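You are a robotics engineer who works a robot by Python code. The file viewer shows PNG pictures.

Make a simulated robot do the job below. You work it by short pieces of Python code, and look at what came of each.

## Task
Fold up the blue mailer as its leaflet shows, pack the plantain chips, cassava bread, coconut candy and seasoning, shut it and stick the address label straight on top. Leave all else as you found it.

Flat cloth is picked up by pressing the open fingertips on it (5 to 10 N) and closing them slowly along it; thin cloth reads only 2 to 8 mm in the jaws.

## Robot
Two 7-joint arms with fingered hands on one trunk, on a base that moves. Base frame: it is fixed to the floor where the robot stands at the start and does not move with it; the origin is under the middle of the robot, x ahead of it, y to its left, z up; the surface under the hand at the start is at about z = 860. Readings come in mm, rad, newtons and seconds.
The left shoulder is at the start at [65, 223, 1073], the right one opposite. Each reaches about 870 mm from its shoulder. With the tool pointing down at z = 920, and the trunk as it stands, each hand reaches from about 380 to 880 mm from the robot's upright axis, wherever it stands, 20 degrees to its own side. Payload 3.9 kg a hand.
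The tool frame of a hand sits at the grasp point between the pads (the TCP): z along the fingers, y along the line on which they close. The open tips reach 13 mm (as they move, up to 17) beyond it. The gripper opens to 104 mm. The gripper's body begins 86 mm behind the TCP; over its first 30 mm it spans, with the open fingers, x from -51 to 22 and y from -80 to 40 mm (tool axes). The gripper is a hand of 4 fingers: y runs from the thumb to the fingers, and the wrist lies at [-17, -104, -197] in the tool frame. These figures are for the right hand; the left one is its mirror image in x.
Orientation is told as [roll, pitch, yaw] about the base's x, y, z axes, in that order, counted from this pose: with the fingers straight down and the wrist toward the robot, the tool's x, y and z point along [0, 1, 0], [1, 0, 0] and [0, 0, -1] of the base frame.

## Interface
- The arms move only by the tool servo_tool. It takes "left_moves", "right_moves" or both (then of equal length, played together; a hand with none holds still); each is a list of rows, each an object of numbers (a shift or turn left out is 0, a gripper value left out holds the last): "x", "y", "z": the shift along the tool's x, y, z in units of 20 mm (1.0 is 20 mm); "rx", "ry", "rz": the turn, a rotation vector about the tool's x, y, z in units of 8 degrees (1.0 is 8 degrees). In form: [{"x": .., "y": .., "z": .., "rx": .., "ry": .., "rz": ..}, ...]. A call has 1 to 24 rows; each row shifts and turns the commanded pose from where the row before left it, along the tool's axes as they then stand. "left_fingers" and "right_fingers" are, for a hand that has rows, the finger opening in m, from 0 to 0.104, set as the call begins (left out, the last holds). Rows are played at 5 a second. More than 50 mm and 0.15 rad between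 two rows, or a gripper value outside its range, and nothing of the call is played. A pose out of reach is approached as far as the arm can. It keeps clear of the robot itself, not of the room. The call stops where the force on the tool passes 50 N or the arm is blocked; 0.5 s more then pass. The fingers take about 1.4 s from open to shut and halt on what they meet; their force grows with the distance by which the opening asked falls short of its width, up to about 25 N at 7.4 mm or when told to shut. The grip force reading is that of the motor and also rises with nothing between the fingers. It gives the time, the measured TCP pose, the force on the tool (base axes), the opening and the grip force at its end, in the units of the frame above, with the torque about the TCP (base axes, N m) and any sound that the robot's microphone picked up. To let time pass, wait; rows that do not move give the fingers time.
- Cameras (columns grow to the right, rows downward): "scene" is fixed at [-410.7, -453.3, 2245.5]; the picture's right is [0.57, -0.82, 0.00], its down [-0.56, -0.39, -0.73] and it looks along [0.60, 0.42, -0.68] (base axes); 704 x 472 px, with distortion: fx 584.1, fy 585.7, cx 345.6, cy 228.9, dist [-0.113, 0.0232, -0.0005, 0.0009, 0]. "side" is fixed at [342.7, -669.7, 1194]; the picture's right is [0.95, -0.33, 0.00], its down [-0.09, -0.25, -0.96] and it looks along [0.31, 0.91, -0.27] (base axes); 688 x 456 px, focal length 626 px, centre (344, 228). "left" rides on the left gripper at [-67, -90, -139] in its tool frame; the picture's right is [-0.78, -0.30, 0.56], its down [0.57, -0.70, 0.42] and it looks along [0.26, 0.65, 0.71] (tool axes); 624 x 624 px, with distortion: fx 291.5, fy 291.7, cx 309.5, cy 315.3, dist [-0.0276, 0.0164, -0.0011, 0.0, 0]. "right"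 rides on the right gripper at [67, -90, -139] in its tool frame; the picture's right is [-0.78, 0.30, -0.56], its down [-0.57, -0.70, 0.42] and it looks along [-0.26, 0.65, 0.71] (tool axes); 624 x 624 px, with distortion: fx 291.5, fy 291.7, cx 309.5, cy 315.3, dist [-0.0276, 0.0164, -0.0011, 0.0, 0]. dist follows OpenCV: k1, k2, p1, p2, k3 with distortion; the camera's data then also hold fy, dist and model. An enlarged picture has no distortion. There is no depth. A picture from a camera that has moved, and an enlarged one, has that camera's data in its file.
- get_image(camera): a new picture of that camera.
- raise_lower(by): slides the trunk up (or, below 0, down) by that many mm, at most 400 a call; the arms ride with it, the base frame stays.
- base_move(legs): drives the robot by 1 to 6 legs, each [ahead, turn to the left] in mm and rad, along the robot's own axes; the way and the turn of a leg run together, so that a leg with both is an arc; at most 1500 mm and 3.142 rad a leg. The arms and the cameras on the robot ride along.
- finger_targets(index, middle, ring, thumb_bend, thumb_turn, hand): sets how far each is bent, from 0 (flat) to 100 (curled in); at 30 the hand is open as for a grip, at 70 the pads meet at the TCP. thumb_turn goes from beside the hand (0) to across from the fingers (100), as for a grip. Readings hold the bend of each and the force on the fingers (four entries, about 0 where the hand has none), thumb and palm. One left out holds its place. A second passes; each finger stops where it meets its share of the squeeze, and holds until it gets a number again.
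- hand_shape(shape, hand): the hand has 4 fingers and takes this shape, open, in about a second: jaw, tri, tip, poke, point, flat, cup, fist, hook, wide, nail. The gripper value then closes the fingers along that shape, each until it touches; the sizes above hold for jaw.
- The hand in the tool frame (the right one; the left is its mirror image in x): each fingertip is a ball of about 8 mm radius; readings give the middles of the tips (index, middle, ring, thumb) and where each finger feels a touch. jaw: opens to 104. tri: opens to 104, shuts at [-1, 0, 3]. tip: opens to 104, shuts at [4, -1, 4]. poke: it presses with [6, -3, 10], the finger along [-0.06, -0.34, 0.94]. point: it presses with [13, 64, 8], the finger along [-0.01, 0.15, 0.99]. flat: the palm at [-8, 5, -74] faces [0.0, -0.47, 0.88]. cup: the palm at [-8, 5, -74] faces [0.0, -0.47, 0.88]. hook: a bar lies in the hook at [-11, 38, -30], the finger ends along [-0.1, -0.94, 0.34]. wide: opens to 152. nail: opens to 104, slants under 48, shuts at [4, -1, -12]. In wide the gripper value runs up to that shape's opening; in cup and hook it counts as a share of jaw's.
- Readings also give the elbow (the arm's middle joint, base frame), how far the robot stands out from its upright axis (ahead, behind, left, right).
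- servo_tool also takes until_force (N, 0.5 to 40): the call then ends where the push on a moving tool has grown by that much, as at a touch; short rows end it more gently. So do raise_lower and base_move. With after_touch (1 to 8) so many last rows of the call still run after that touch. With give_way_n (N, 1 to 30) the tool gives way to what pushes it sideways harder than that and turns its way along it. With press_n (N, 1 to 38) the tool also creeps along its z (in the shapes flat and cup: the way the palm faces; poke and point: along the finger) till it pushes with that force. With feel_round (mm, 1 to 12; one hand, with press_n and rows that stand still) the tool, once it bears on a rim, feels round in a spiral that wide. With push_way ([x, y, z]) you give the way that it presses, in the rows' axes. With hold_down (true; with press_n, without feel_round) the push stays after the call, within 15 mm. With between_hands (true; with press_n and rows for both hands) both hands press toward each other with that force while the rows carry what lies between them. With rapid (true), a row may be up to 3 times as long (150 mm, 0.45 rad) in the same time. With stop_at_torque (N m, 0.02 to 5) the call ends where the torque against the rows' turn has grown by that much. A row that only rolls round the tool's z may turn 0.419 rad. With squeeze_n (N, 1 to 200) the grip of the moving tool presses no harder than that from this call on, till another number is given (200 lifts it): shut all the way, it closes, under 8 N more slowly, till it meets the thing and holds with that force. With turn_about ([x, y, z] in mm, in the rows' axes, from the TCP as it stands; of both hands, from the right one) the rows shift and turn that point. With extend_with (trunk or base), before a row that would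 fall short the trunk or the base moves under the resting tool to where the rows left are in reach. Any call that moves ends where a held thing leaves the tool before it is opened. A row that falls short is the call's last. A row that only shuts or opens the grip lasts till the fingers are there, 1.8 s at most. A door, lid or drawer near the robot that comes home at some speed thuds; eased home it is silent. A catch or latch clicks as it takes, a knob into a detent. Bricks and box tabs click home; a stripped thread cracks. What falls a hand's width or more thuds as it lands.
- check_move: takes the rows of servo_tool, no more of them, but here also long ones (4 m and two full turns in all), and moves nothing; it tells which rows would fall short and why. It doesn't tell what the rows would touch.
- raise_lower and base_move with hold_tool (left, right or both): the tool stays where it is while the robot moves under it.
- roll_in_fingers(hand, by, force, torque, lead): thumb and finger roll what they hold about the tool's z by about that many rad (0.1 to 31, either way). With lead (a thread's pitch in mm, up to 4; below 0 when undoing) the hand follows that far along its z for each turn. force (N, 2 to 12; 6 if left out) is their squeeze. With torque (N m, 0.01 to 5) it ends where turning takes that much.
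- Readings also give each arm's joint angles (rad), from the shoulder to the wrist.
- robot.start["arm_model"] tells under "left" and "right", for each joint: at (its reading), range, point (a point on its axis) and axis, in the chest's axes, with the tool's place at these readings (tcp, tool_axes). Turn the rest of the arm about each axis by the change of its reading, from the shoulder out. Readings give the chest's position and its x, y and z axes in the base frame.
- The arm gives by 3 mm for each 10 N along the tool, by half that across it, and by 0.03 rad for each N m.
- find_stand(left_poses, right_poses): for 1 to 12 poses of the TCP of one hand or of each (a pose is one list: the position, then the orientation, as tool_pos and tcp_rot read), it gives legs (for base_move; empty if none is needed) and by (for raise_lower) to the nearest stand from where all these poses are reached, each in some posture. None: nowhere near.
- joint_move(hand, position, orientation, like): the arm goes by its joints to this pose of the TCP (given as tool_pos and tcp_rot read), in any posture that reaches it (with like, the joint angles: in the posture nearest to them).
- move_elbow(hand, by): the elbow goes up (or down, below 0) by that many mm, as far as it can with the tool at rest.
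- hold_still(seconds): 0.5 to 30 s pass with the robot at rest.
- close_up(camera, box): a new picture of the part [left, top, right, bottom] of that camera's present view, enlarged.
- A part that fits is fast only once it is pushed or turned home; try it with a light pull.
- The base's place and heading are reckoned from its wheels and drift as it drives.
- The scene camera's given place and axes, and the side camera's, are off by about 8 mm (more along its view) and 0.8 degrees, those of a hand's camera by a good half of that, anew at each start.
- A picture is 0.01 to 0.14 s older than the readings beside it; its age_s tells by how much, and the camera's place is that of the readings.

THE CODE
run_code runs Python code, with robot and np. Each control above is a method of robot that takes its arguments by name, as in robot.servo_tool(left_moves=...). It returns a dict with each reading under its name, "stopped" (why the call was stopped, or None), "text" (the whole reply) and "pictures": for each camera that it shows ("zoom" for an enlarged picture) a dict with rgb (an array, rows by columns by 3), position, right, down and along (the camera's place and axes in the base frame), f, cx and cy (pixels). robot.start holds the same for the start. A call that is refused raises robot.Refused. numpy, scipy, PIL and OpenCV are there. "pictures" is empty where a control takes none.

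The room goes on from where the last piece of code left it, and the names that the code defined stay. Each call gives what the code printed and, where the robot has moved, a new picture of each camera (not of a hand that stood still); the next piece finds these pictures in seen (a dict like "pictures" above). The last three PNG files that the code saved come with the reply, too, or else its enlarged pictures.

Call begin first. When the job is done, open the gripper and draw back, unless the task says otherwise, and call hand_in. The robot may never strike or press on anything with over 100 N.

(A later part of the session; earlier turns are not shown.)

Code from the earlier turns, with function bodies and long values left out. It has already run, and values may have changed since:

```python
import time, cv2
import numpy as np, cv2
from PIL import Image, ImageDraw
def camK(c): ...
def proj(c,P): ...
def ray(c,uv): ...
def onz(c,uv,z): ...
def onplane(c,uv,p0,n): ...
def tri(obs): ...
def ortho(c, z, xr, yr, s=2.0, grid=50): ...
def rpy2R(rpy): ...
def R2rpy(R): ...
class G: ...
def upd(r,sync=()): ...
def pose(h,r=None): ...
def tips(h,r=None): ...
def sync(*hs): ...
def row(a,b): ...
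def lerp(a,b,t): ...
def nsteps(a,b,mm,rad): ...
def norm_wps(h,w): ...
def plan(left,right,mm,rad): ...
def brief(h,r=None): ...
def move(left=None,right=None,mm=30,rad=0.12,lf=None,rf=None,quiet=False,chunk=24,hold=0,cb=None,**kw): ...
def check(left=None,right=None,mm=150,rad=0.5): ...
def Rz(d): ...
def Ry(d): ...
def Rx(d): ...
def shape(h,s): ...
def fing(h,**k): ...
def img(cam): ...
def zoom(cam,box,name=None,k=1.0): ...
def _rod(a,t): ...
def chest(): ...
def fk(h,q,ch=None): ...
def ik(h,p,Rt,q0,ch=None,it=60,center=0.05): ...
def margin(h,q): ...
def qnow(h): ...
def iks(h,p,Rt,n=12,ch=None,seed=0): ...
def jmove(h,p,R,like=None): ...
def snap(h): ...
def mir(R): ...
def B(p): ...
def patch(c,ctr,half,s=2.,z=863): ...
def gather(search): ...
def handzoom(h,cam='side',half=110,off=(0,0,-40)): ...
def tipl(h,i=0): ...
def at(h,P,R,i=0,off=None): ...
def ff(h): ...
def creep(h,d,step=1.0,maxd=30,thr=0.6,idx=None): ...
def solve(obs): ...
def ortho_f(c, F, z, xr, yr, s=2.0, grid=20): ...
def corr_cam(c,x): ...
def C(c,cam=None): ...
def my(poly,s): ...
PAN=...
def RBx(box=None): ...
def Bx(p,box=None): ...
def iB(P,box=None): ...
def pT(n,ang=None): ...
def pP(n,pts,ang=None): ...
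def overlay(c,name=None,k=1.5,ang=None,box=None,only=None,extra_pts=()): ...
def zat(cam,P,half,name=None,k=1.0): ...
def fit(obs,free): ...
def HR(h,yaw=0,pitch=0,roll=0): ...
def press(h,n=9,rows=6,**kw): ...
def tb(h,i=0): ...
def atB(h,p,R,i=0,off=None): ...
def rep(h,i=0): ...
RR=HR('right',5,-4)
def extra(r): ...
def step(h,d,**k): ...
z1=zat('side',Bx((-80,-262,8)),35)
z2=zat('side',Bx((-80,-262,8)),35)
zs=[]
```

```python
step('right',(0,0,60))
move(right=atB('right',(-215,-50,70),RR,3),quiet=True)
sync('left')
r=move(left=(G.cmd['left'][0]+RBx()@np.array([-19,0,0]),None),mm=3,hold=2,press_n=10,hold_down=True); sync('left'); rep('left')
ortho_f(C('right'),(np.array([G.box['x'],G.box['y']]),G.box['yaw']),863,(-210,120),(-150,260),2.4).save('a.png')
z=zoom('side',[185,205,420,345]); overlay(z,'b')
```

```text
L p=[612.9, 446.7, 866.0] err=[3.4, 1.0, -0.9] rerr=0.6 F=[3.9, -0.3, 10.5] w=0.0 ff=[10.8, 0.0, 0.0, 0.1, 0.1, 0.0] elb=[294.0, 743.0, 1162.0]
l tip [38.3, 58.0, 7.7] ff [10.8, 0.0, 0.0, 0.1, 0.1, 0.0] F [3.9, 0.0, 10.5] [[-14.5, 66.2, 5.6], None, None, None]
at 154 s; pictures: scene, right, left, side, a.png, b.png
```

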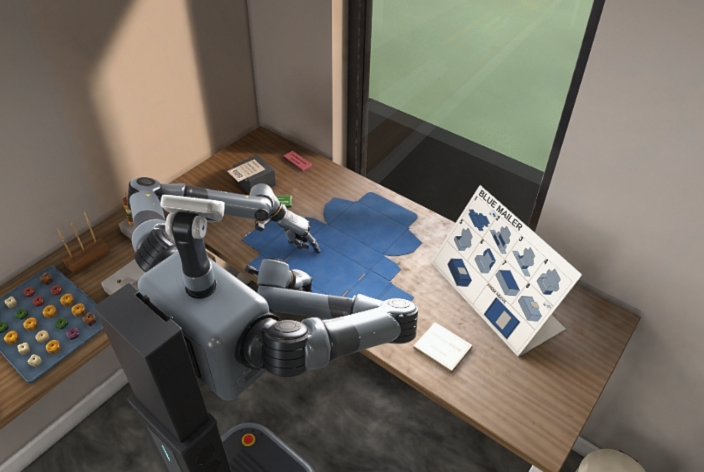

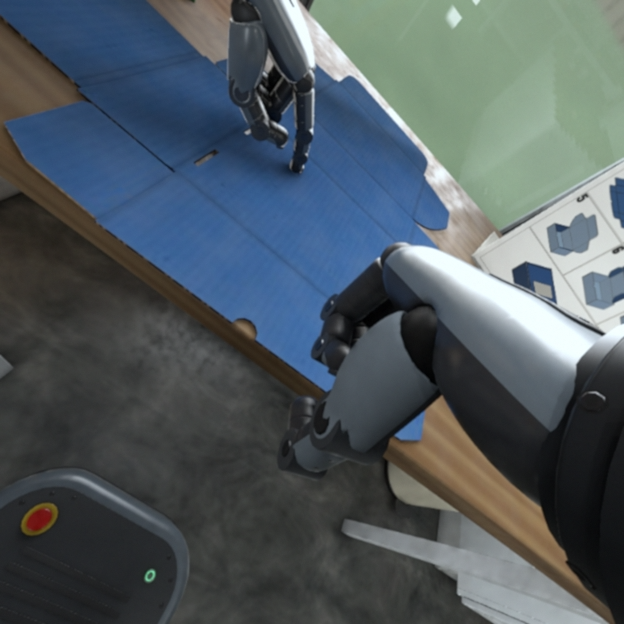

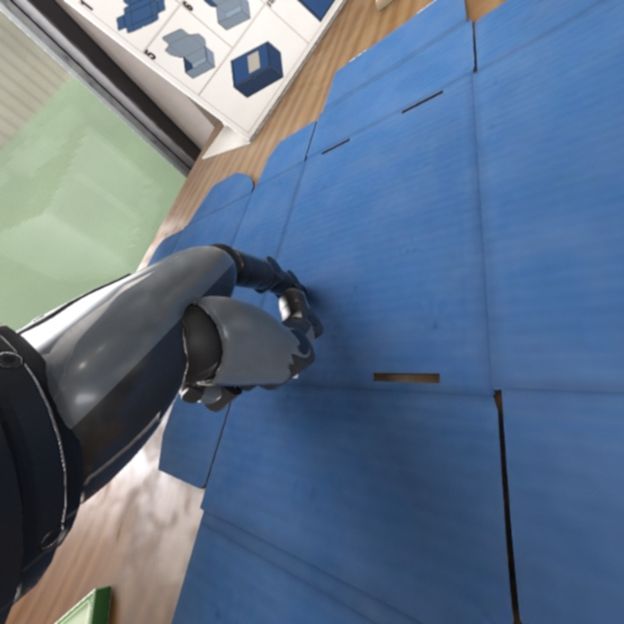

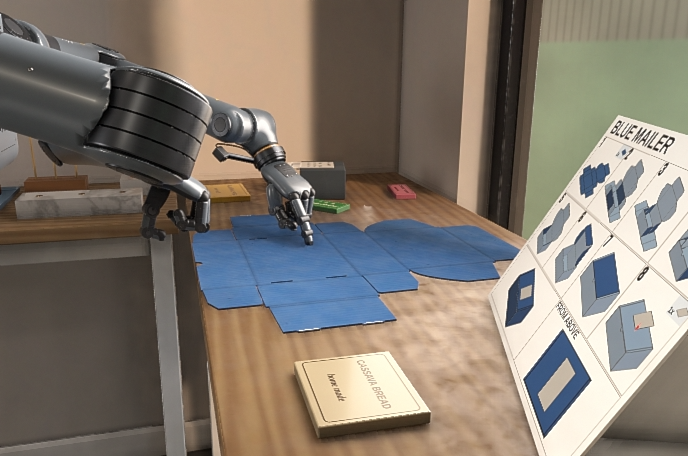

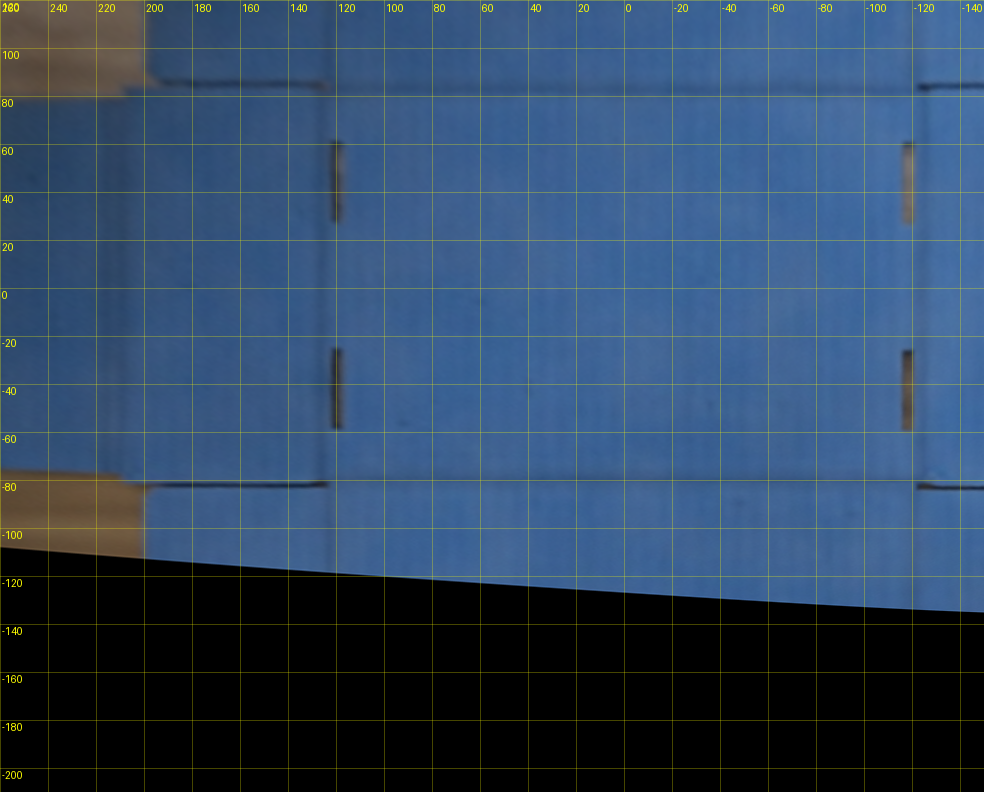

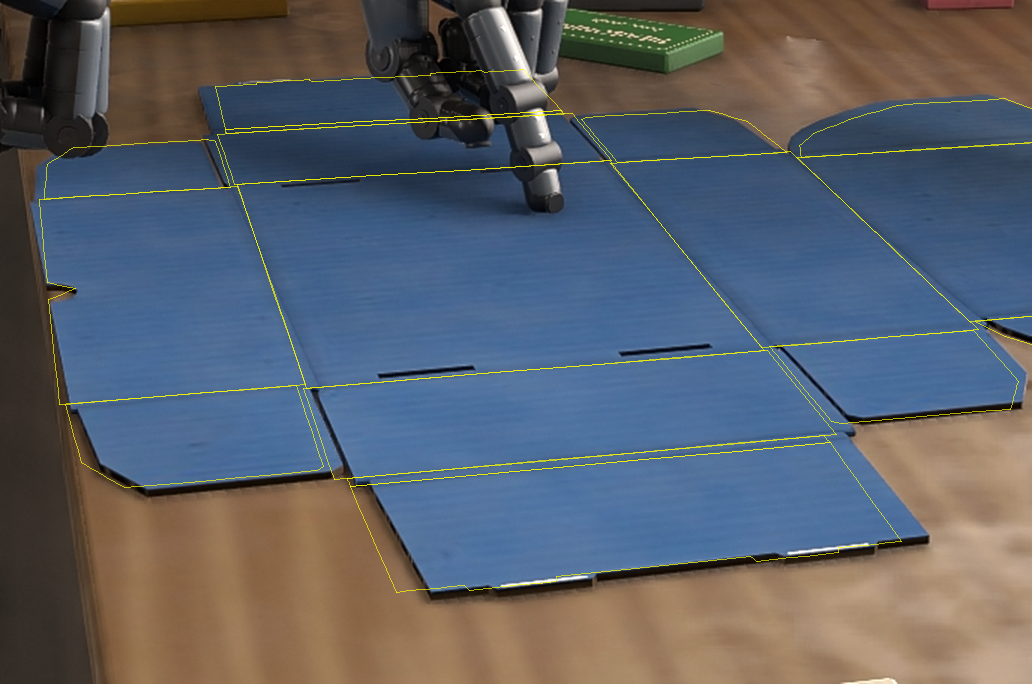

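```python
lib7=r'''
from scipy.optimize import minimize
def classes(c):
    im=c['rgb'].astype(np.float32); s=im.sum(-1)+15; f=(im[...,2]-im[...,0])/s
    blue=np.clip((f-0.06)/0.08,0,1)*(im[...,2]>im[...,1]*1.08); warm=np.clip((-f-0.01)/0.05,0,1)*(s>110)
    return blue.astype(np.float32),warm.astype(np.float32)
def sil(cc,ang,box,k=2):
    H,W=cc['rgb'].shape[:2]; m=np.zeros((H*k,W*k),np.uint8); cp=iB(cc['position'],box)
    for n in PAN:
        R,t=pT(n,ang); pts=np.c_[_DP[n],np.zeros(len(_DP[n]))]@R.T+t
        pts=pts+R[:,2]*1.5*np.sign((cp-pts[0])@R[:,2]); P=Bx(pts,box)
        Q=(P-cc['position'])@np.array([cc['right'],cc['down'],cc['along']]).T
        ok=(Q[:,2]>20)&(np.hypot(Q[:,0],Q[:,1])<2.2*Q[:,2])
        if ok.sum()<3: continue
        uv=(proj(cc,P[ok])+.5)*k-.5
        cv2.fillPoly(m,[np.round(np.clip(uv,-2e4,2e4)*16).astype(np.int32)],255,cv2.LINE_8,4)
    return cv2.resize(m,(W,H),interpolation=cv2.INTER_AREA).astype(np.float32)/255
def _dens(p):
    p=np.array(p,float); q=np.r_[p,p[:1]]
    return np.concatenate([np.linspace(a,b,int(np.linalg.norm(b-a)//30)+1,endpoint=False) for a,b in zip(q[:-1],q[1:])])
_DP={n:_dens(PAN[n][3]) for n in PAN}
def autofit(cams,free,span=6.,rounds=5,verbose=True):
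    D=[]
    for c in cams:
        cc=C(c); b,w=classes(cc); near=cv2.dilate((sil(cc,G.ang,G.box)>0).astype(np.uint8),np.ones((61,61),np.uint8))
        sc=np.linalg.norm(Bx((0,0,40))-cc['position'])/cc['f']
        D.append((cc,(w-b)*near*min(sc,1.0)))
    def cost(v):
        a=dict(G.ang); b=dict(G.box)
        for n,x in zip(free,v): (b if n in b else a)[n]=x
        return sum(float((sil(cc,a,b)*M).sum()) for cc,M in D)
    v=np.array([G.box[n] if n in G.box else G.ang[n] for n in free],float); st=np.array([span*(0.25 if n=='yaw' else 1) for n in free]); f=cost(v)
    for r in range(rounds):
        for it in range(8):
            imp=False
            for i in range(len(v)):
                for sg in (1,-1):
                    ok=False
                    for _ in range(12):
                        u=v.copy(); u[i]+=sg*st[i]; g=cost(u)
                        if g<f-1.0: v,f,ok,imp=u,g,True,True
                        else: break
                    if ok: break
            if not imp: break
        st=st/2
    for n,x in zip(free,v): (G.box if n in G.box else G.ang)[n]=float(x)
    if verbose: print('fit',dict(zip(free,np.round(v,1).tolist())))
def look(*cams):
    out=[]
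    for k in cams: c=dict(img(k)); c['cam']=k; out.append(c)
    return out
'''
open('lib7.py','w').write(lib7); exec(lib7)
t=time.time(); cs=look('left','right')+[z]; autofit(cs,['x','y','yaw']); print(time.time()-t)
step('left',(0,0,20))
RL=HR('left',55,22)
move(left=[atB('left',(45,50,25),RL)],quiet=True); move(left=atB('left',(45,50,10),RL),mm=5,quiet=True)
press('left',10,8,push_way=list(RL.T@[0,0,-1.])); rep('left')
r=move(left=(G.cmd['left'][0]+RBx()@np.array([-20,0,0]),None),mm=3,hold=2,press_n=10,hold_down=True,push_way=list(RL.T@[0,0,-1.])); sync('left'); rep('left')
z=zoom('side',[185,205,420,345]); cs=look('left','right')+[z]; autofit(cs,['x','y','yaw']); overlay(z,'b')
```

```text
fit {'x': 590.5, 'y': 327.5, 'yaw': -2.6}
2.9928877353668213
press L p=[614.1, 429.7, 844.9] err=[0.0, 0.0, 0.0] rerr=0.0 F=[0.1, -0.9, 9.9] w=95.9 ff=[7.5, 0.0, 0.1, 0.0, 3.1, 0.1] elb=[267.0, 749.0, 1131.0] tip [40.9 47.6  7.5] [] None
l tip [40.9, 47.6, 7.5] ff [7.5, 0.0, 0.1, 0.0, 3.1, 0.1] F [0.1, -0.9, 9.9] [[-13.0, 61.1, 3.8], None, None, [-16.5, 5.4, -18.2]]
L p=[594.7, 431.9, 844.9] err=[0.6, 1.3, 0.0] rerr=0.5 F=[2.9, 0.1, 10.5] w=95.9 ff=[9.6, 0.0, 0.0, 0.0, 0.6, 0.0] elb=[253.0, 758.0, 1141.0]
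l tip [21.8, 49.1, 7.6] ff [9.6, 0.0, 0.0, 0.0, 0.6, 0.0] F [2.9, 0.2, 10.5] [[-13.1, 61.3, 4.0], None, None, [-17.1, 4.7, -18.2]]
fit {'x': 586.8, 'y': 329.7, 'yaw': -1.7}
at 161 s; pictures: scene, left, side, b.png
```

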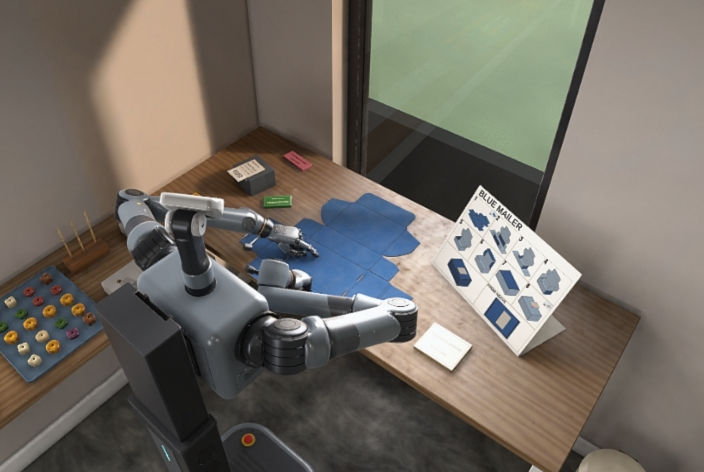

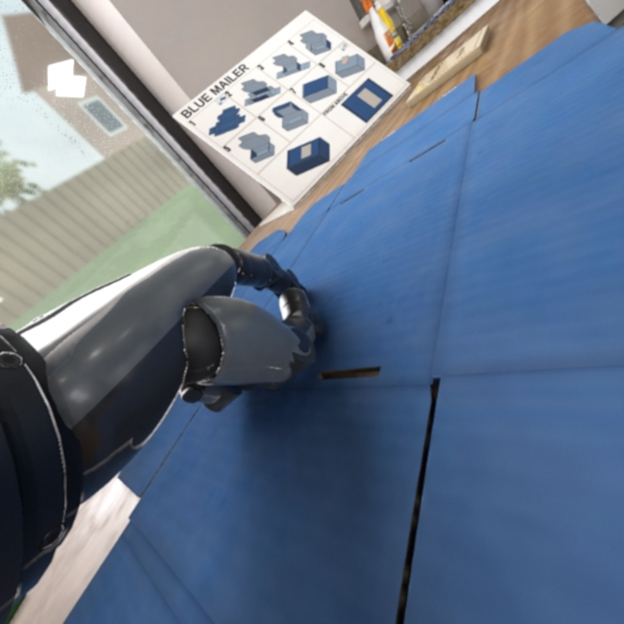

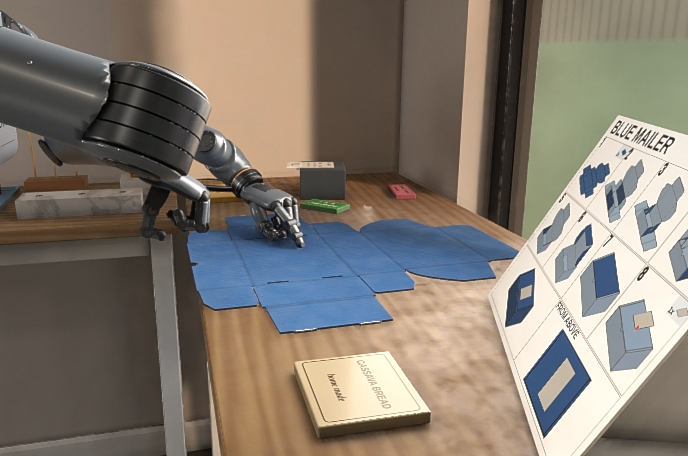

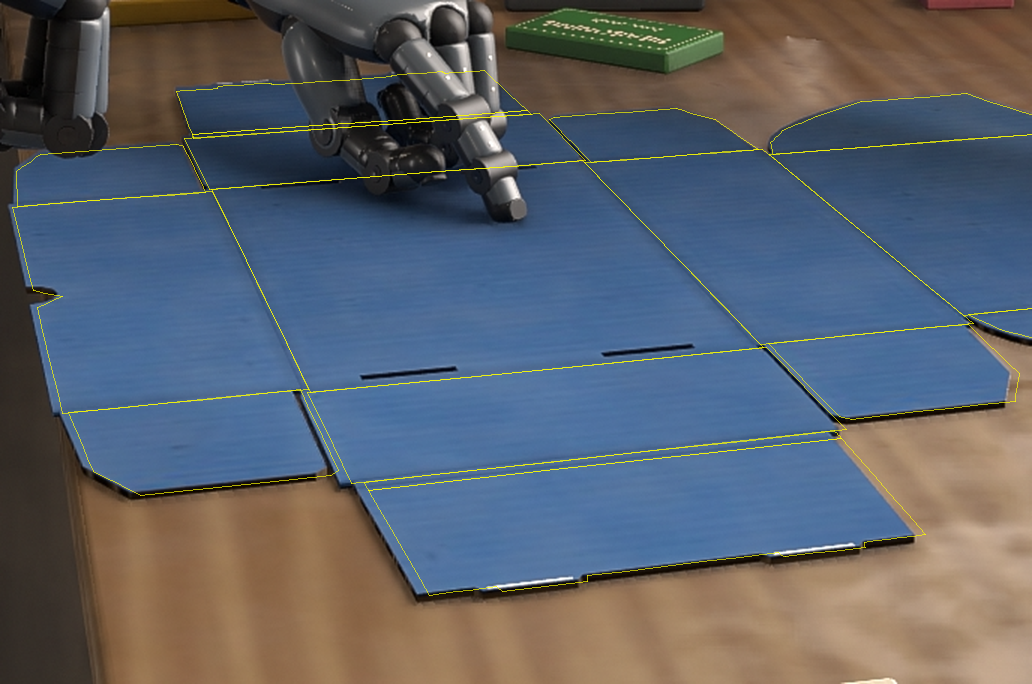

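```python
lib8=r'''
def holdat(h,p,R,n=12,via=35):
    p=np.array(p,float)
    move(**{h:[atB(h,(p[0],p[1],via),R)]},quiet=True); move(**{h:atB(h,(p[0],p[1],10),R)},mm=7,quiet=True)
    r=upd(robot.servo_tool(**{h+'_moves':[{}]*8},press_n=n,hold_down=True,push_way=[float(v) for v in R.T@[0,0,-1.]])); sync(h); rep(h)
def lift(h,dz=30,**k): sync(h); return step(h,(0,0,dz),**k)
def A(**k): a=dict(G.ang); a.update(k); return a
'''
open('lib8.py','w').write(lib8); exec(lib8)
lift('left',25)
autofit([zoom('side',[185,205,420,345]),zoom('side',[330,195,540,310])]+look('right'),['x','y','yaw'],3)
holdat('left',(50,60),HR('left',72,8),12)
def fw(th,r,y=20): return pP('F',(-81-r,y,-8.8),A(F=th))
move(right=[atB('right',(-200,20,30),HR('right',5,25),3),atB('right',(-190,20,-12),HR('right',5,25),3)],quiet=True)
move(right=atB('right',(-168,20,-12),HR('right',5,25),3),mm=5,until_force=4); rep('right',3)
z=zat('side',Bx((-150,20,8)),70,'a')
```

```text
fit {'x': 583.0, 'y': 327.5, 'yaw': -1.9}
l tip [49.5, 57.2, 7.2] ff [12.3, 0.0, 0.1, 0.0, 0.1, 0.1] F [-1.9, 2.3, 11.8] [[-12.9, 63.3, 5.2], None, None, None]
R p=[449.1, 351.6, 849.1] err=[-1.1, -2.2, -0.6] rerr=0.1 F=[-0.6, -0.1, 0.4] w=21.2 ff=[0.0, 0.0, 0.0, 0.0, 0.1, 0.0] elb=[379.0, 17.0, 1106.0]
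r tip [-169.0, 17.8, -12.6] ff [0.0, 0.0, 0.0, 0.0, 0.1, 0.0] F [-0.6, -0.1, 0.4] None
at 169 s; pictures: scene, right, left, side, a.png
```

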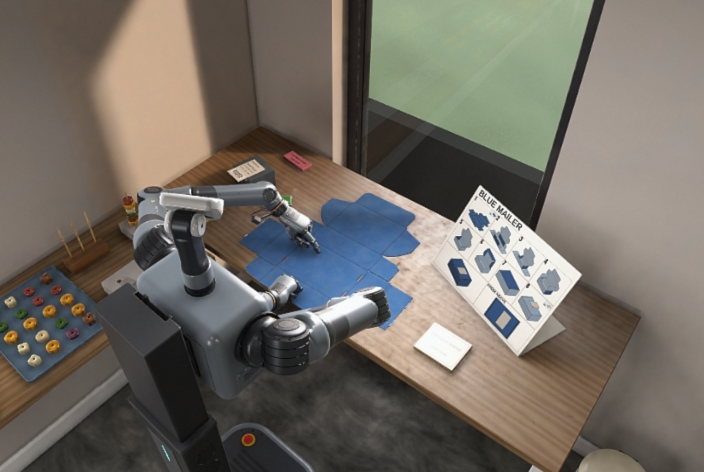

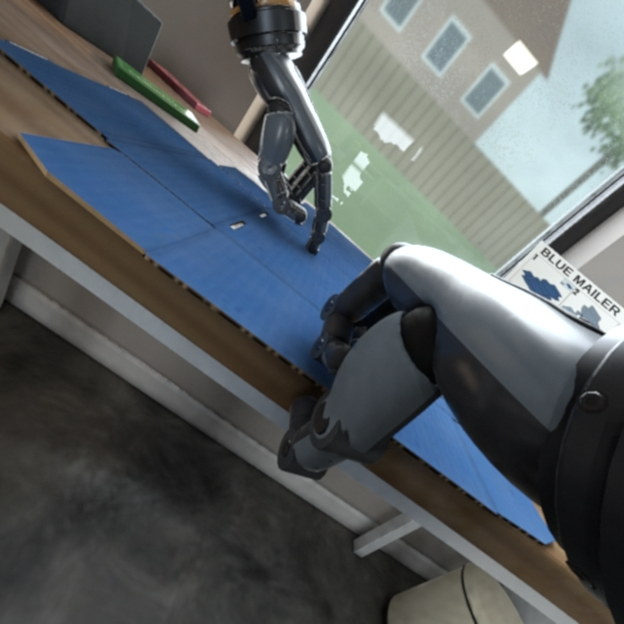

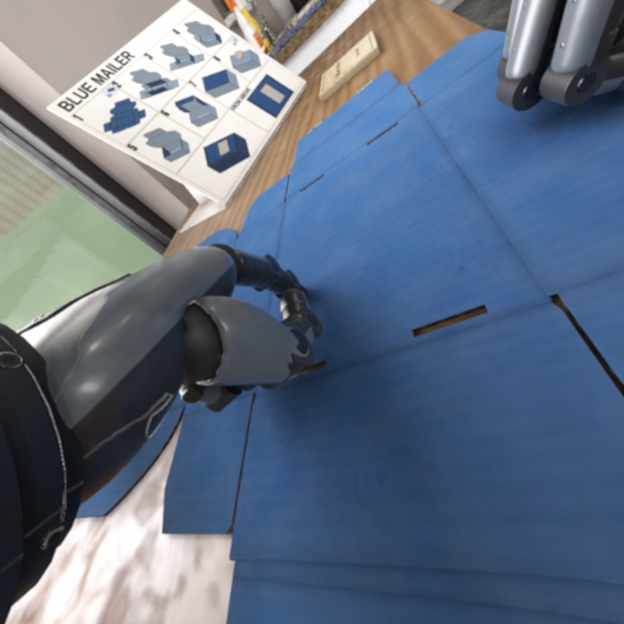

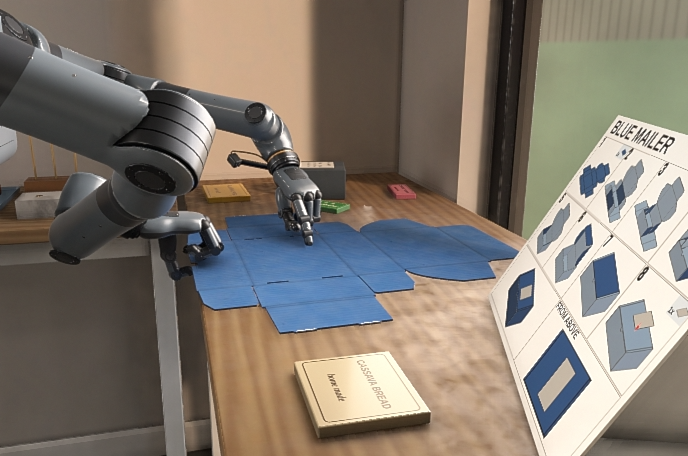

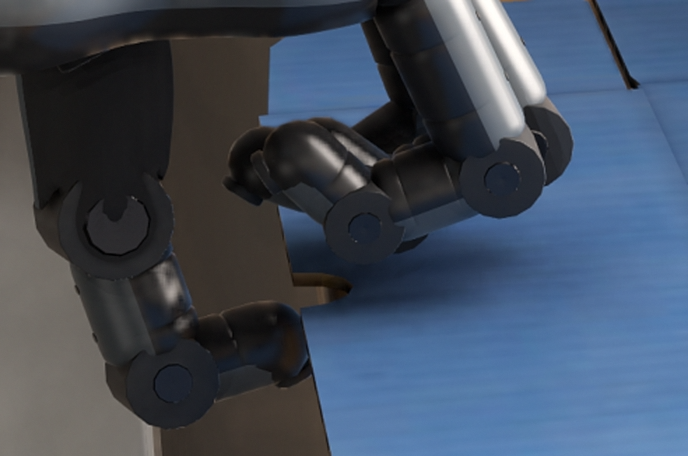

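```python
step('right',(0,8,0)); creep('right',RBx()@[1,0,0],1.2,7,0.5,idx=4); step('right',(-1.2,0,0)); rep('right',3)
x0=tb('right',3)[0]
for zz in (-6,-2,3,9):
    move(right=atB('right',(x0+(2 if zz>5 else 0),26,zz),HR('right',5,25),3),mm=4,quiet=True); rep('right',3)
for th,r_,pt in ((20,76,22),(30,72,18),(40,70,12),(50,70,6),(60,70,0)):
    move(right=atB('right',fw(th,r_,26),HR('right',5,pt),3),mm=6,quiet=True); print(th,end=' '); rep('right',3)
z=zoom('side',[150,190,330,330]); G.ang['F']=60; im1=overlay(z,k=1)
for th in (52,44,36,28):
    move(right=atB('right',fw(th,70,26),HR('right',5,0),3),mm=6,quiet=True); print(th,end=' '); rep('right',3)
z=zoom('side',[150,190,330,330]); autofit([z],['F']); im2=overlay(z,k=1)
Image.fromarray(np.hstack([im1,im2])).save('a.png')
```

```text
r tip [-165.6, 26.7, -12.6] ff [0.0, 0.0, 0.0, 0.0, 0.3, 0.1] F [-1.3, -0.0, 0.7] None
r tip [-165.7, 24.7, -6.3] ff [0.1, 0.0, 0.0, 0.1, 0.4, 0.0] F [0.2, 0.4, -0.1] [None, None, None, [0.6, -24.4, -18.2]]
r tip [-167.8, 24.2, -2.1] ff [0.0, 0.0, 0.0, 0.0, 1.0, 0.0] F [-0.6, 0.4, -1.3] [None, None, None, [0.6, -24.3, -15.7]]
r tip [-168.1, 25.3, 2.6] ff [0.0, 0.0, 0.0, 0.0, 1.8, 0.0] F [-2.1, -0.3, -2.0] [None, None, None, [0.3, -24.9, -15.3]]
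r tip [-165.5, 24.2, 6.8] ff [0.0, 0.0, 0.0, 0.0, 2.9, 0.1] F [-1.5, -0.8, -1.8] [None, None, None, [0.0, -25.1, -15.9]]
20 r tip [-159.0, 26.5, 17.8] ff [0.1, 0.1, 0.0, 0.0, 2.5, 0.0] F [-1.3, -1.2, -1.5] [None, None, None, [0.0, -28.0, -19.3]]
30 r tip [-150.9, 27.3, 28.8] ff [0.0, 0.0, 0.1, 0.0, 3.1, 0.0] F [-3.3, -0.1, -2.6] [None, None, None, [1.1, -27.6, -19.2]]
40 r tip [-144.0, 24.1, 37.5] ff [0.0, 0.1, 0.1, 0.0, 5.3, 0.0] F [-4.6, -1.1, -2.6] [None, None, None, [1.0, -28.7, -19.0]]
50 r tip [-138.0, 25.0, 46.9] ff [0.0, 0.0, 0.0, 0.0, 8.5, 0.0] F [-8.5, -0.1, -1.1] [None, None, None, [-1.0, -43.2, -26.6]]
60 r tip [-128.0, 25.2, 55.8] ff [0.0, 0.0, 0.0, 0.0, 7.8, 0.0] F [-7.0, 0.2, -1.3] [None, None, None, [0.7, -29.7, -17.3]]
52 r tip [-132.6, 24.2, 51.1] ff [0.0, 0.0, 0.0, 0.0, 3.7, 0.0] F [-2.4, -0.5, -1.9] [None, None, None, [-0.1, -28.0, -17.3]]
44 r tip [-139.2, 24.0, 43.7] ff [0.1, 0.0, 0.1, 0.1, 2.2, 0.0] F [0.3, -0.2, -2.0] [None, None, None, [-0.2, -28.0, -19.0]]
36 r tip [-142.4, 26.5, 32.0] ff [0.0, 0.0, 0.1, 0.0, 2.0, 0.1] F [-0.5, -0.1, -1.5] [None, None, None, [-1.1, -29.3, -18.7]]
28 r tip [-147.0, 25.8, 24.5] ff [0.1, 0.1, 0.1, 0.0, 1.6, 0.0] F [0.9, 1.3, -1.9] [None, None, None, [0.5, -28.8, -20.0]]
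fit {'F': 27.8}
at 184 s; pictures: scene, right, side, a.png
```

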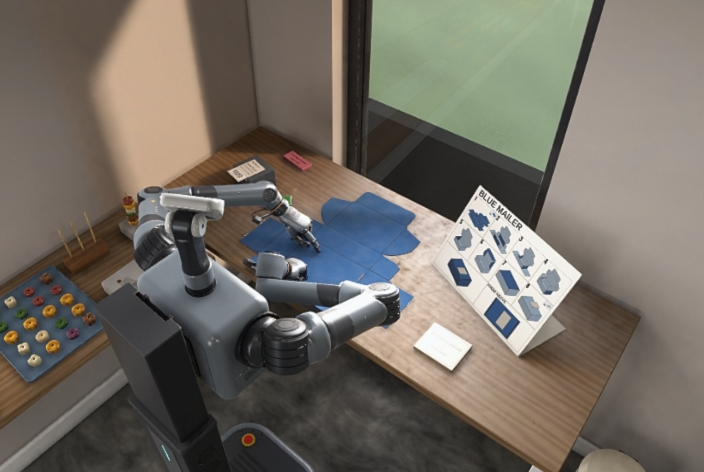

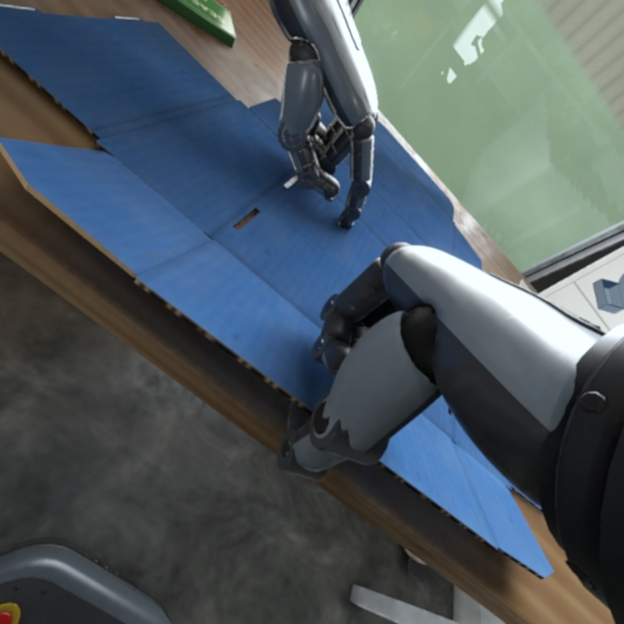

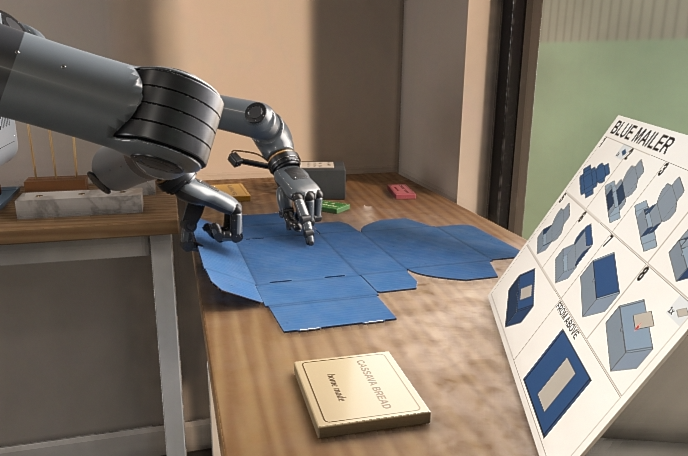

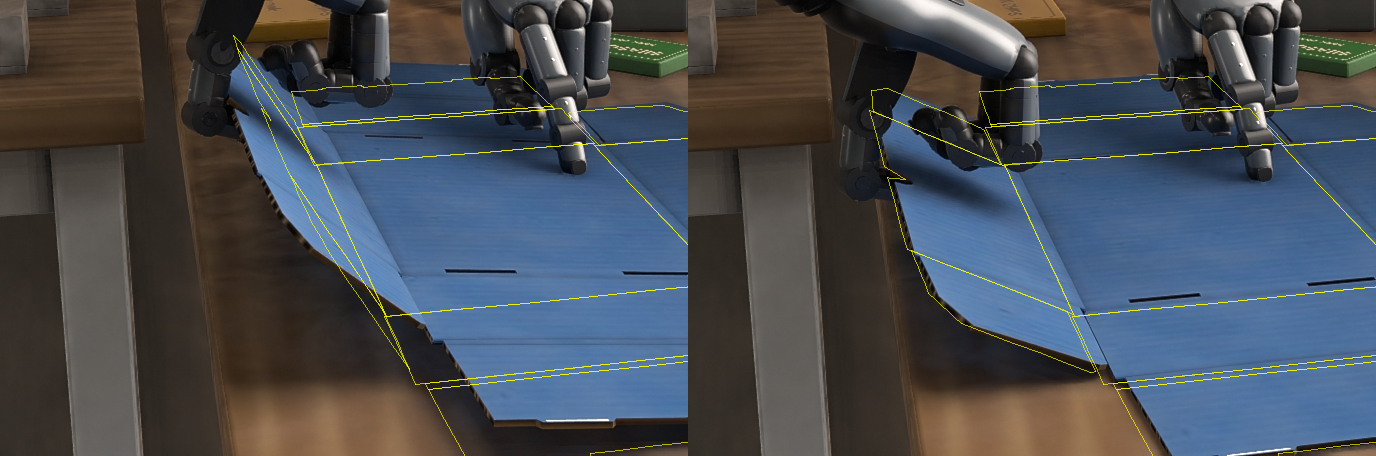

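```python
for th,r_ in ((20,74),(12,80),(6,92)):
    move(right=atB('right',fw(th,r_,26),HR('right',5,15),3),mm=6,quiet=True); print(th,end=' '); rep('right',3)
step('right',(-25,0,5)); step('right',(0,0,50))
lift('left',25)
def sidez(): return zoom('side',[170,185,420,345])
z=sidez(); autofit([z,zoom('side',[330,195,540,310])],['x','y','yaw','F'],3); overlay(z,'a')
```

```text
20 r tip [-155.6, 25.4, 16.8] ff [0.0, 0.0, 0.0, 0.0, 0.5, 0.1] F [-0.0, 0.6, -0.7] [None, None, None, [0.1, -27.5, -19.4]]
12 r tip [-162.8, 26.5, 8.7] ff [0.0, 0.0, 0.0, 0.1, 0.0, 0.0] F [-0.0, 0.3, -0.4] None
6 r tip [-174.4, 25.9, 1.8] ff [0.4, 0.1, 0.0, 0.1, 0.1, 0.0] F [-0.3, 0.1, 0.2] [[8.2, -7.3, -23.9], None, None, None]
fit {'x': 586.8, 'y': 326.7, 'yaw': -1.6, 'F': 11.8}
at 189 s; pictures: scene, right, left, side, a.png
```

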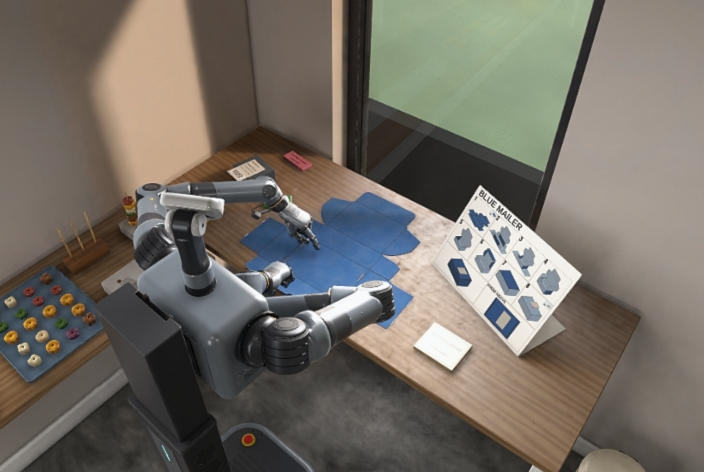

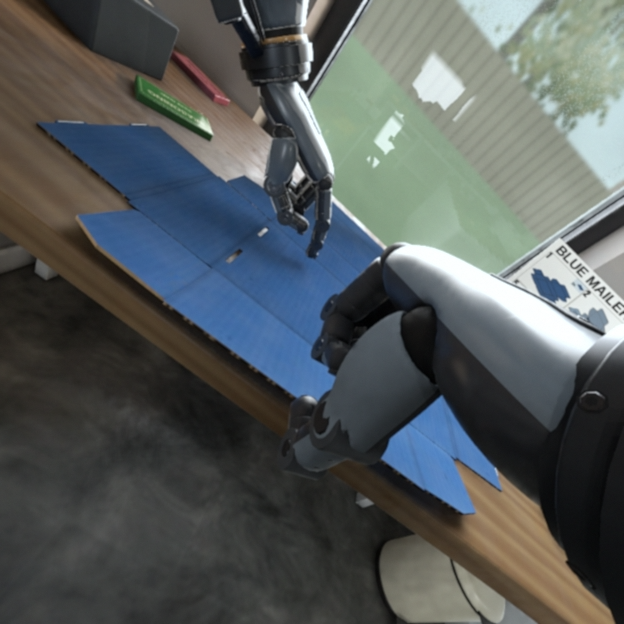

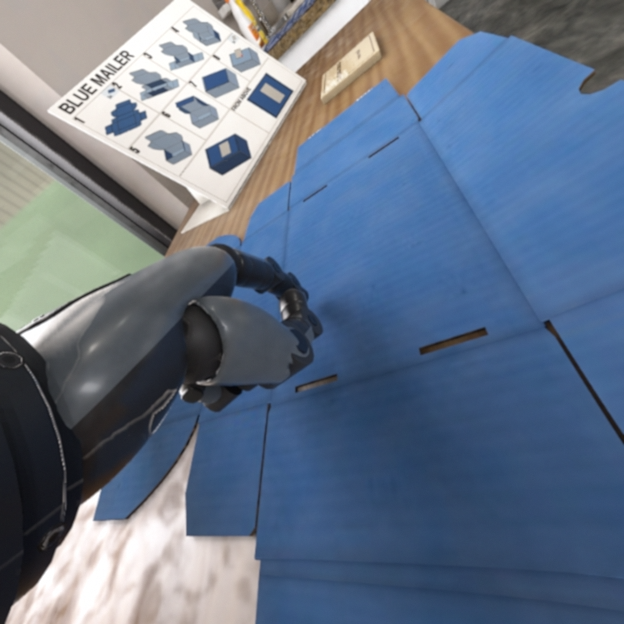

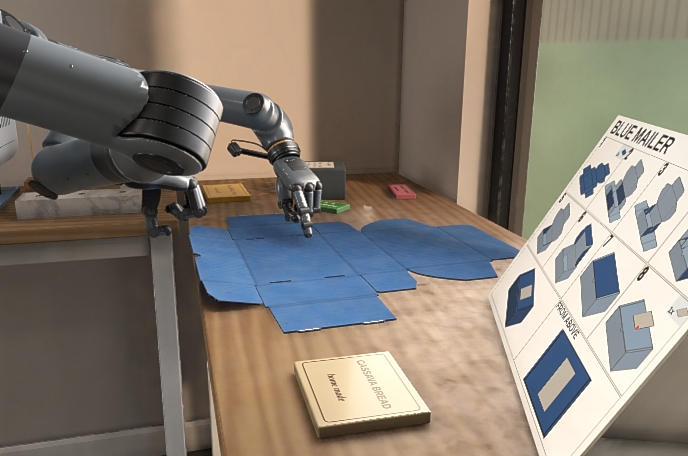

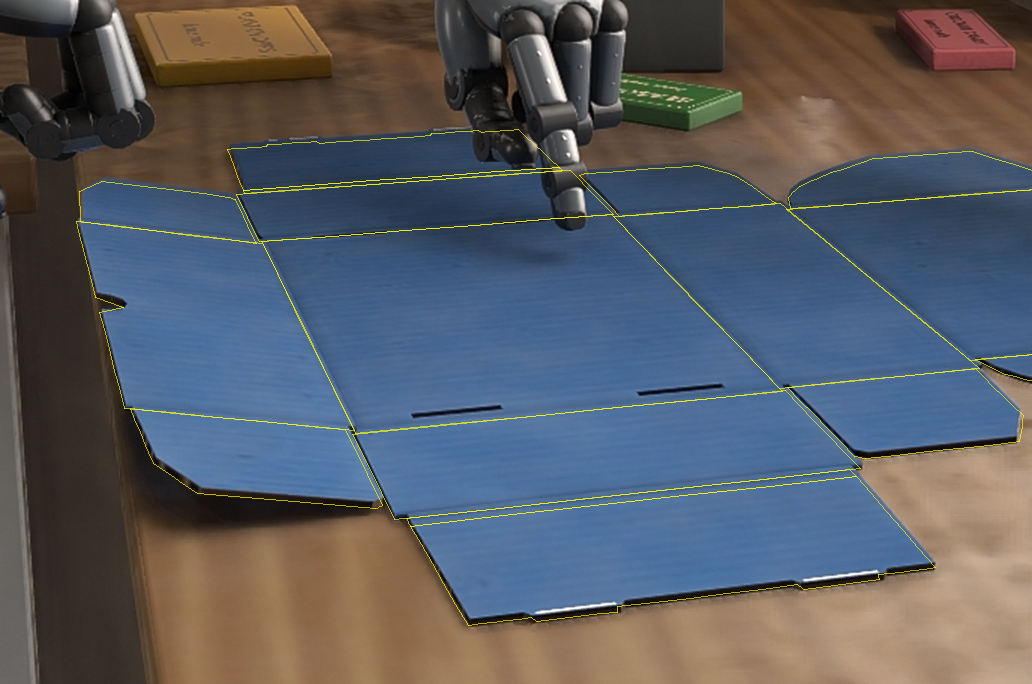

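```python
holdat('left',(0,72),HR('left',82,8),15)
Y=-35
move(right=[atB('right',(-195,Y,40),HR('right',5,18),3),atB('right',(-185,Y,9),HR('right',5,18),3)],quiet=True)
move(right=atB('right',(-161,Y,9),HR('right',5,18),3),mm=6,quiet=True); rep('right',3)
for th,r_,pt in ((22,78,18),(35,76,15),(50,75,10),(65,73,5),(80,72,0),(95,72,0),(105,72,-3),(118,72,-6)):
    move(right=atB('right',fw(th,r_,Y),HR('right',5,pt),3),mm=6,quiet=True); print(th,end=' '); rep('right',3)
    if ff('right').max()>8: break
z=sidez(); G.ang['F']=th; autofit([z],['F']); im1=overlay(z,k=1); rep('left')
for th in (108,98,88,78,68):
    move(right=atB('right',fw(th,72,Y),HR('right',5,0),3),mm=6,quiet=True); print(th,end=' '); rep('right',3)
z=sidez(); G.ang['F']=90; autofit([z],['F']); im2=overlay(z,k=1)
Image.fromarray(np.hstack([im1,im2])).save('a.png')
```

```text
l tip [0.4, 73.5, 7.3] ff [15.1, 0.0, 0.0, 0.0, 0.0, 0.0] F [-2.1, 4.0, 15.1] [[-14.1, 65.4, 3.5], None, None, None]
r tip [-162.5, -34.7, 9.1] ff [0.0, 0.0, 0.0, 0.1, 0.1, 0.0] F [-0.6, -0.2, -0.4] None
22 r tip [-159.5, -35.3, 22.9] ff [0.0, 0.0, 0.0, 0.0, 1.8, 0.0] F [-1.5, -0.2, -1.8] [None, None, None, [0.3, -26.9, -19.0]]
35 r tip [-150.2, -36.2, 37.2] ff [0.0, 0.0, 0.1, 0.0, 3.2, 0.0] F [-2.8, -0.3, -1.7] [None, None, None, [0.1, -27.0, -16.5]]
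50 r tip [-137.2, -34.9, 53.0] ff [0.0, 0.1, 0.0, 0.1, 3.6, 0.1] F [-2.9, -2.0, -2.0] [None, None, None, [-0.8, -27.0, -15.9]]
65 r tip [-122.7, -35.9, 64.2] ff [0.0, 0.1, 0.0, 0.0, 4.0, 0.0] F [-3.8, -1.0, -1.0] [None, None, None, [-0.2, -26.7, -15.1]]
80 r tip [-105.2, -35.8, 71.7] ff [0.0, 0.0, 0.0, 0.1, 3.4, 0.0] F [-3.6, -0.7, 0.1] [None, None, None, [0.4, -26.3, -13.8]]
95 r tip [-86.5, -35.9, 75.4] ff [0.0, 0.1, 0.0, 0.0, 3.3, 0.1] F [-2.6, -1.0, 0.4] [None, None, None, [-0.9, -24.5, -12.0]]
105 r tip [-72.9, -34.9, 73.0] ff [0.1, 0.0, 0.0, 0.0, 3.5, 0.0] F [-3.2, -0.9, 0.8] [None, None, None, [-3.2, -25.5, -6.2]]
118 r tip [-56.8, -35.2, 69.3] ff [0.0, 0.0, 0.0, 0.0, 3.7, 0.0] F [-3.8, -0.2, 1.5] [None, None, None, [-4.6, -25.5, -4.1]]
fit {'F': 115.8}
l tip [-1.6, 71.2, 7.9] ff [14.6, 0.1, 0.0, 0.0, 0.1, 0.0] F [-0.3, 1.1, 15.5] [[-13.7, 64.4, 4.9], None, None, None]
108 r tip [-67.1, -33.6, 74.9] ff [0.0, 0.1, 0.0, 0.1, 2.2, 0.0] F [-3.2, 0.3, 0.6] [None, None, None, [-4.6, -25.9, -4.8]]
98 r tip [-80.4, -35.9, 74.8] ff [0.0, 0.0, 0.0, 0.0, 1.2, 0.1] F [-0.5, 0.4, 1.3] [None, None, None, [-0.4, -24.6, -11.9]]
88 r tip [-93.7, -34.9, 75.2] ff [0.0, 0.1, 0.0, 0.0, 1.0, 0.0] F [-1.7, -0.0, 0.7] [None, None, None, [0.0, -24.1, -14.7]]
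78 r tip [-105.0, -35.2, 68.8] ff [0.0, 0.0, 0.1, 0.0, 0.0, 0.1] F [0.6, -0.6, -0.5] None
68 r tip [-116.8, -36.1, 66.0] ff [0.1, 0.0, 0.0, 0.0, 0.1, 0.1] F [0.1, 0.0, -0.5] None
fit {'F': 76.9}
at 210 s; pictures: scene, right, left, side, a.png
```

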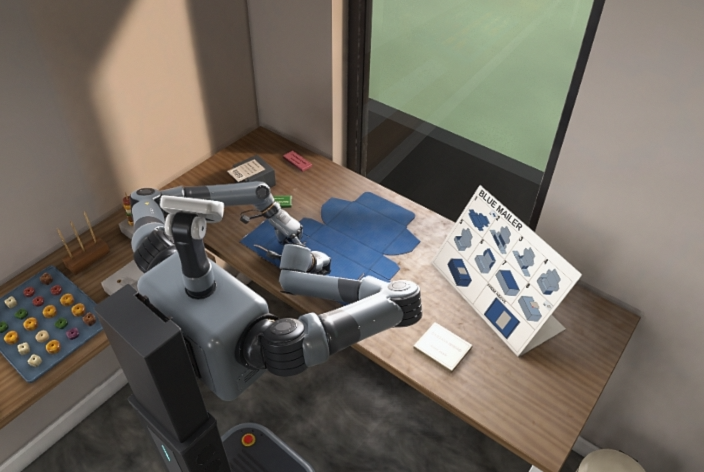

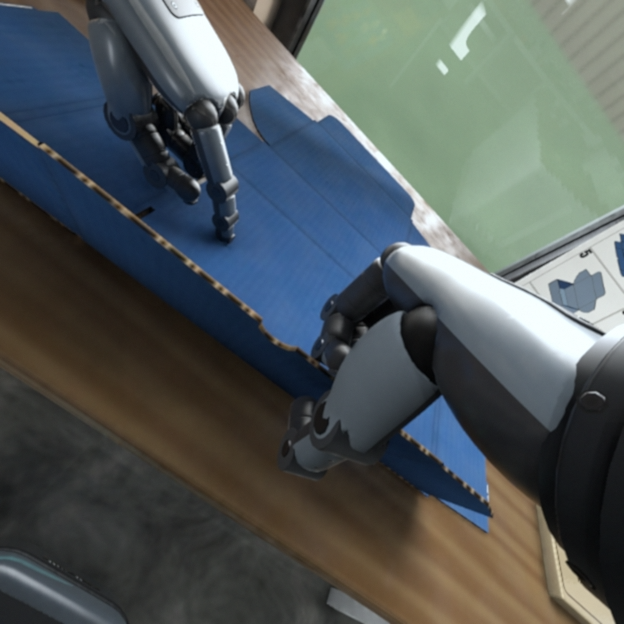

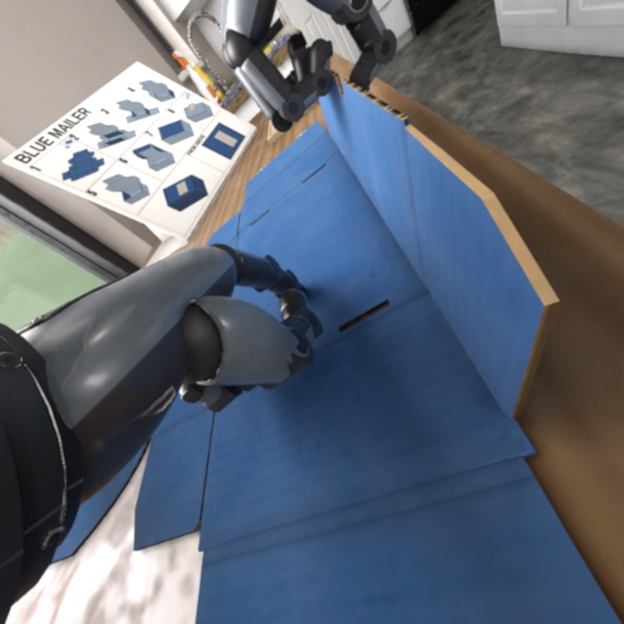

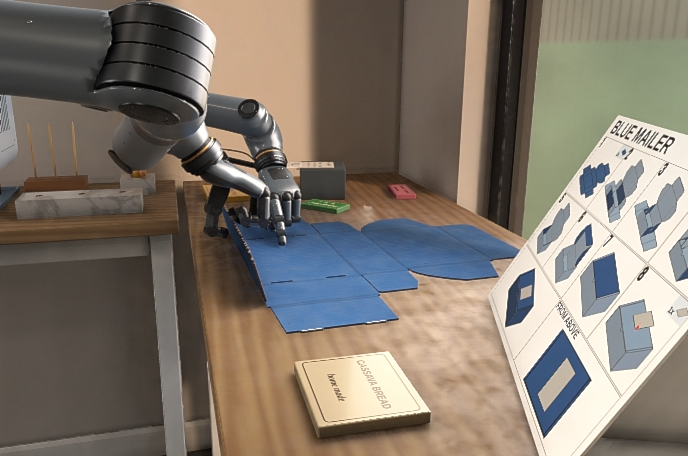

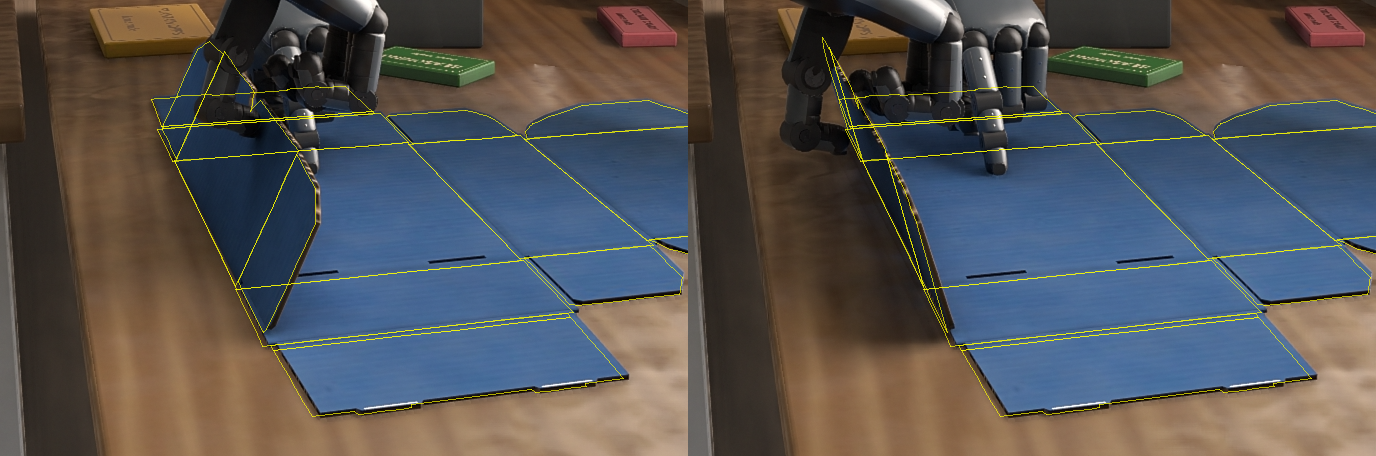

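```python
lift('left',20)
z=sidez(); autofit([z,zoom('side',[330,195,540,310])]+look('left'),['x','y','yaw','F'],2)
holdat('left',(16,72),HR('left',88,8),15,via=25)
for th,r_,pt in ((85,70,0),(105,70,-3),(118,70,-8),(129,70,-12)):
    move(right=atB('right',fw(th,r_,Y),HR('right',5,pt),3),mm=6,quiet=True); print(th,end=' '); rep('right',3)
z=sidez(); G.ang['F']=th; autofit([z],['F']); im1=overlay(z,k=1); rep('left')
move(right=[atB('right',fw(th,70,Y),HR('right',5,pt),3) for th,pt in ((115,-8),(100,-3),(85,0),(70,0))],mm=6,quiet=True)
step('right',(-15,0,50)); lift('left',20)
z=sidez(); G.ang['F']=88; autofit([z,zoom('side',[330,195,540,310])]+look('left'),['x','y','yaw','F'],2); im2=overlay(z,k=1)
Image.fromarray(np.hstack([im1,im2])).save('a.png')
```

```text
fit {'x': 587.2, 'y': 329.0, 'yaw': -1.2, 'F': 75.1}
l tip [15.6, 73.1, 7.4] ff [15.7, 0.1, 0.0, 0.0, 0.0, 0.0] F [-1.8, 3.4, 16.0] [[-14.4, 64.4, 5.2], None, None, None]
85 r tip [-96.7, -35.1, 69.4] ff [0.1, 0.0, 0.0, 0.0, 0.9, 0.1] F [-0.4, -1.0, -1.5] [None, None, None, [-0.3, -24.0, -13.9]]
105 r tip [-71.8, -34.5, 72.3] ff [0.0, 0.0, 0.0, 0.0, 2.4, 0.0] F [-2.3, -0.1, 0.3] [None, None, None, [-4.2, -25.0, -5.8]]
118 r tip [-56.5, -35.6, 67.8] ff [0.0, 0.0, 0.0, 0.0, 3.5, 0.0] F [-3.4, 0.3, 0.7] [None, None, None, [-4.9, -25.6, -3.7]]
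129 r tip [-45.8, -34.3, 61.5] ff [0.0, 0.0, 0.0, 0.1, 4.3, 0.0] F [-3.8, -2.2, 1.9] [None, None, None, [-5.4, -25.4, -4.7]]
fit {'F': 129.0}
l tip [16.0, 72.4, 6.0] ff [15.4, 0.0, 0.0, 0.1, 0.1, 0.0] F [-0.2, 1.4, 14.9] [[-15.0, 64.1, 5.0], None, None, None]
fit {'x': 587.2, 'y': 330.0, 'yaw': -1.2, 'F': 77.4}
at 224 s; pictures: scene, right, left, side, a.png
```

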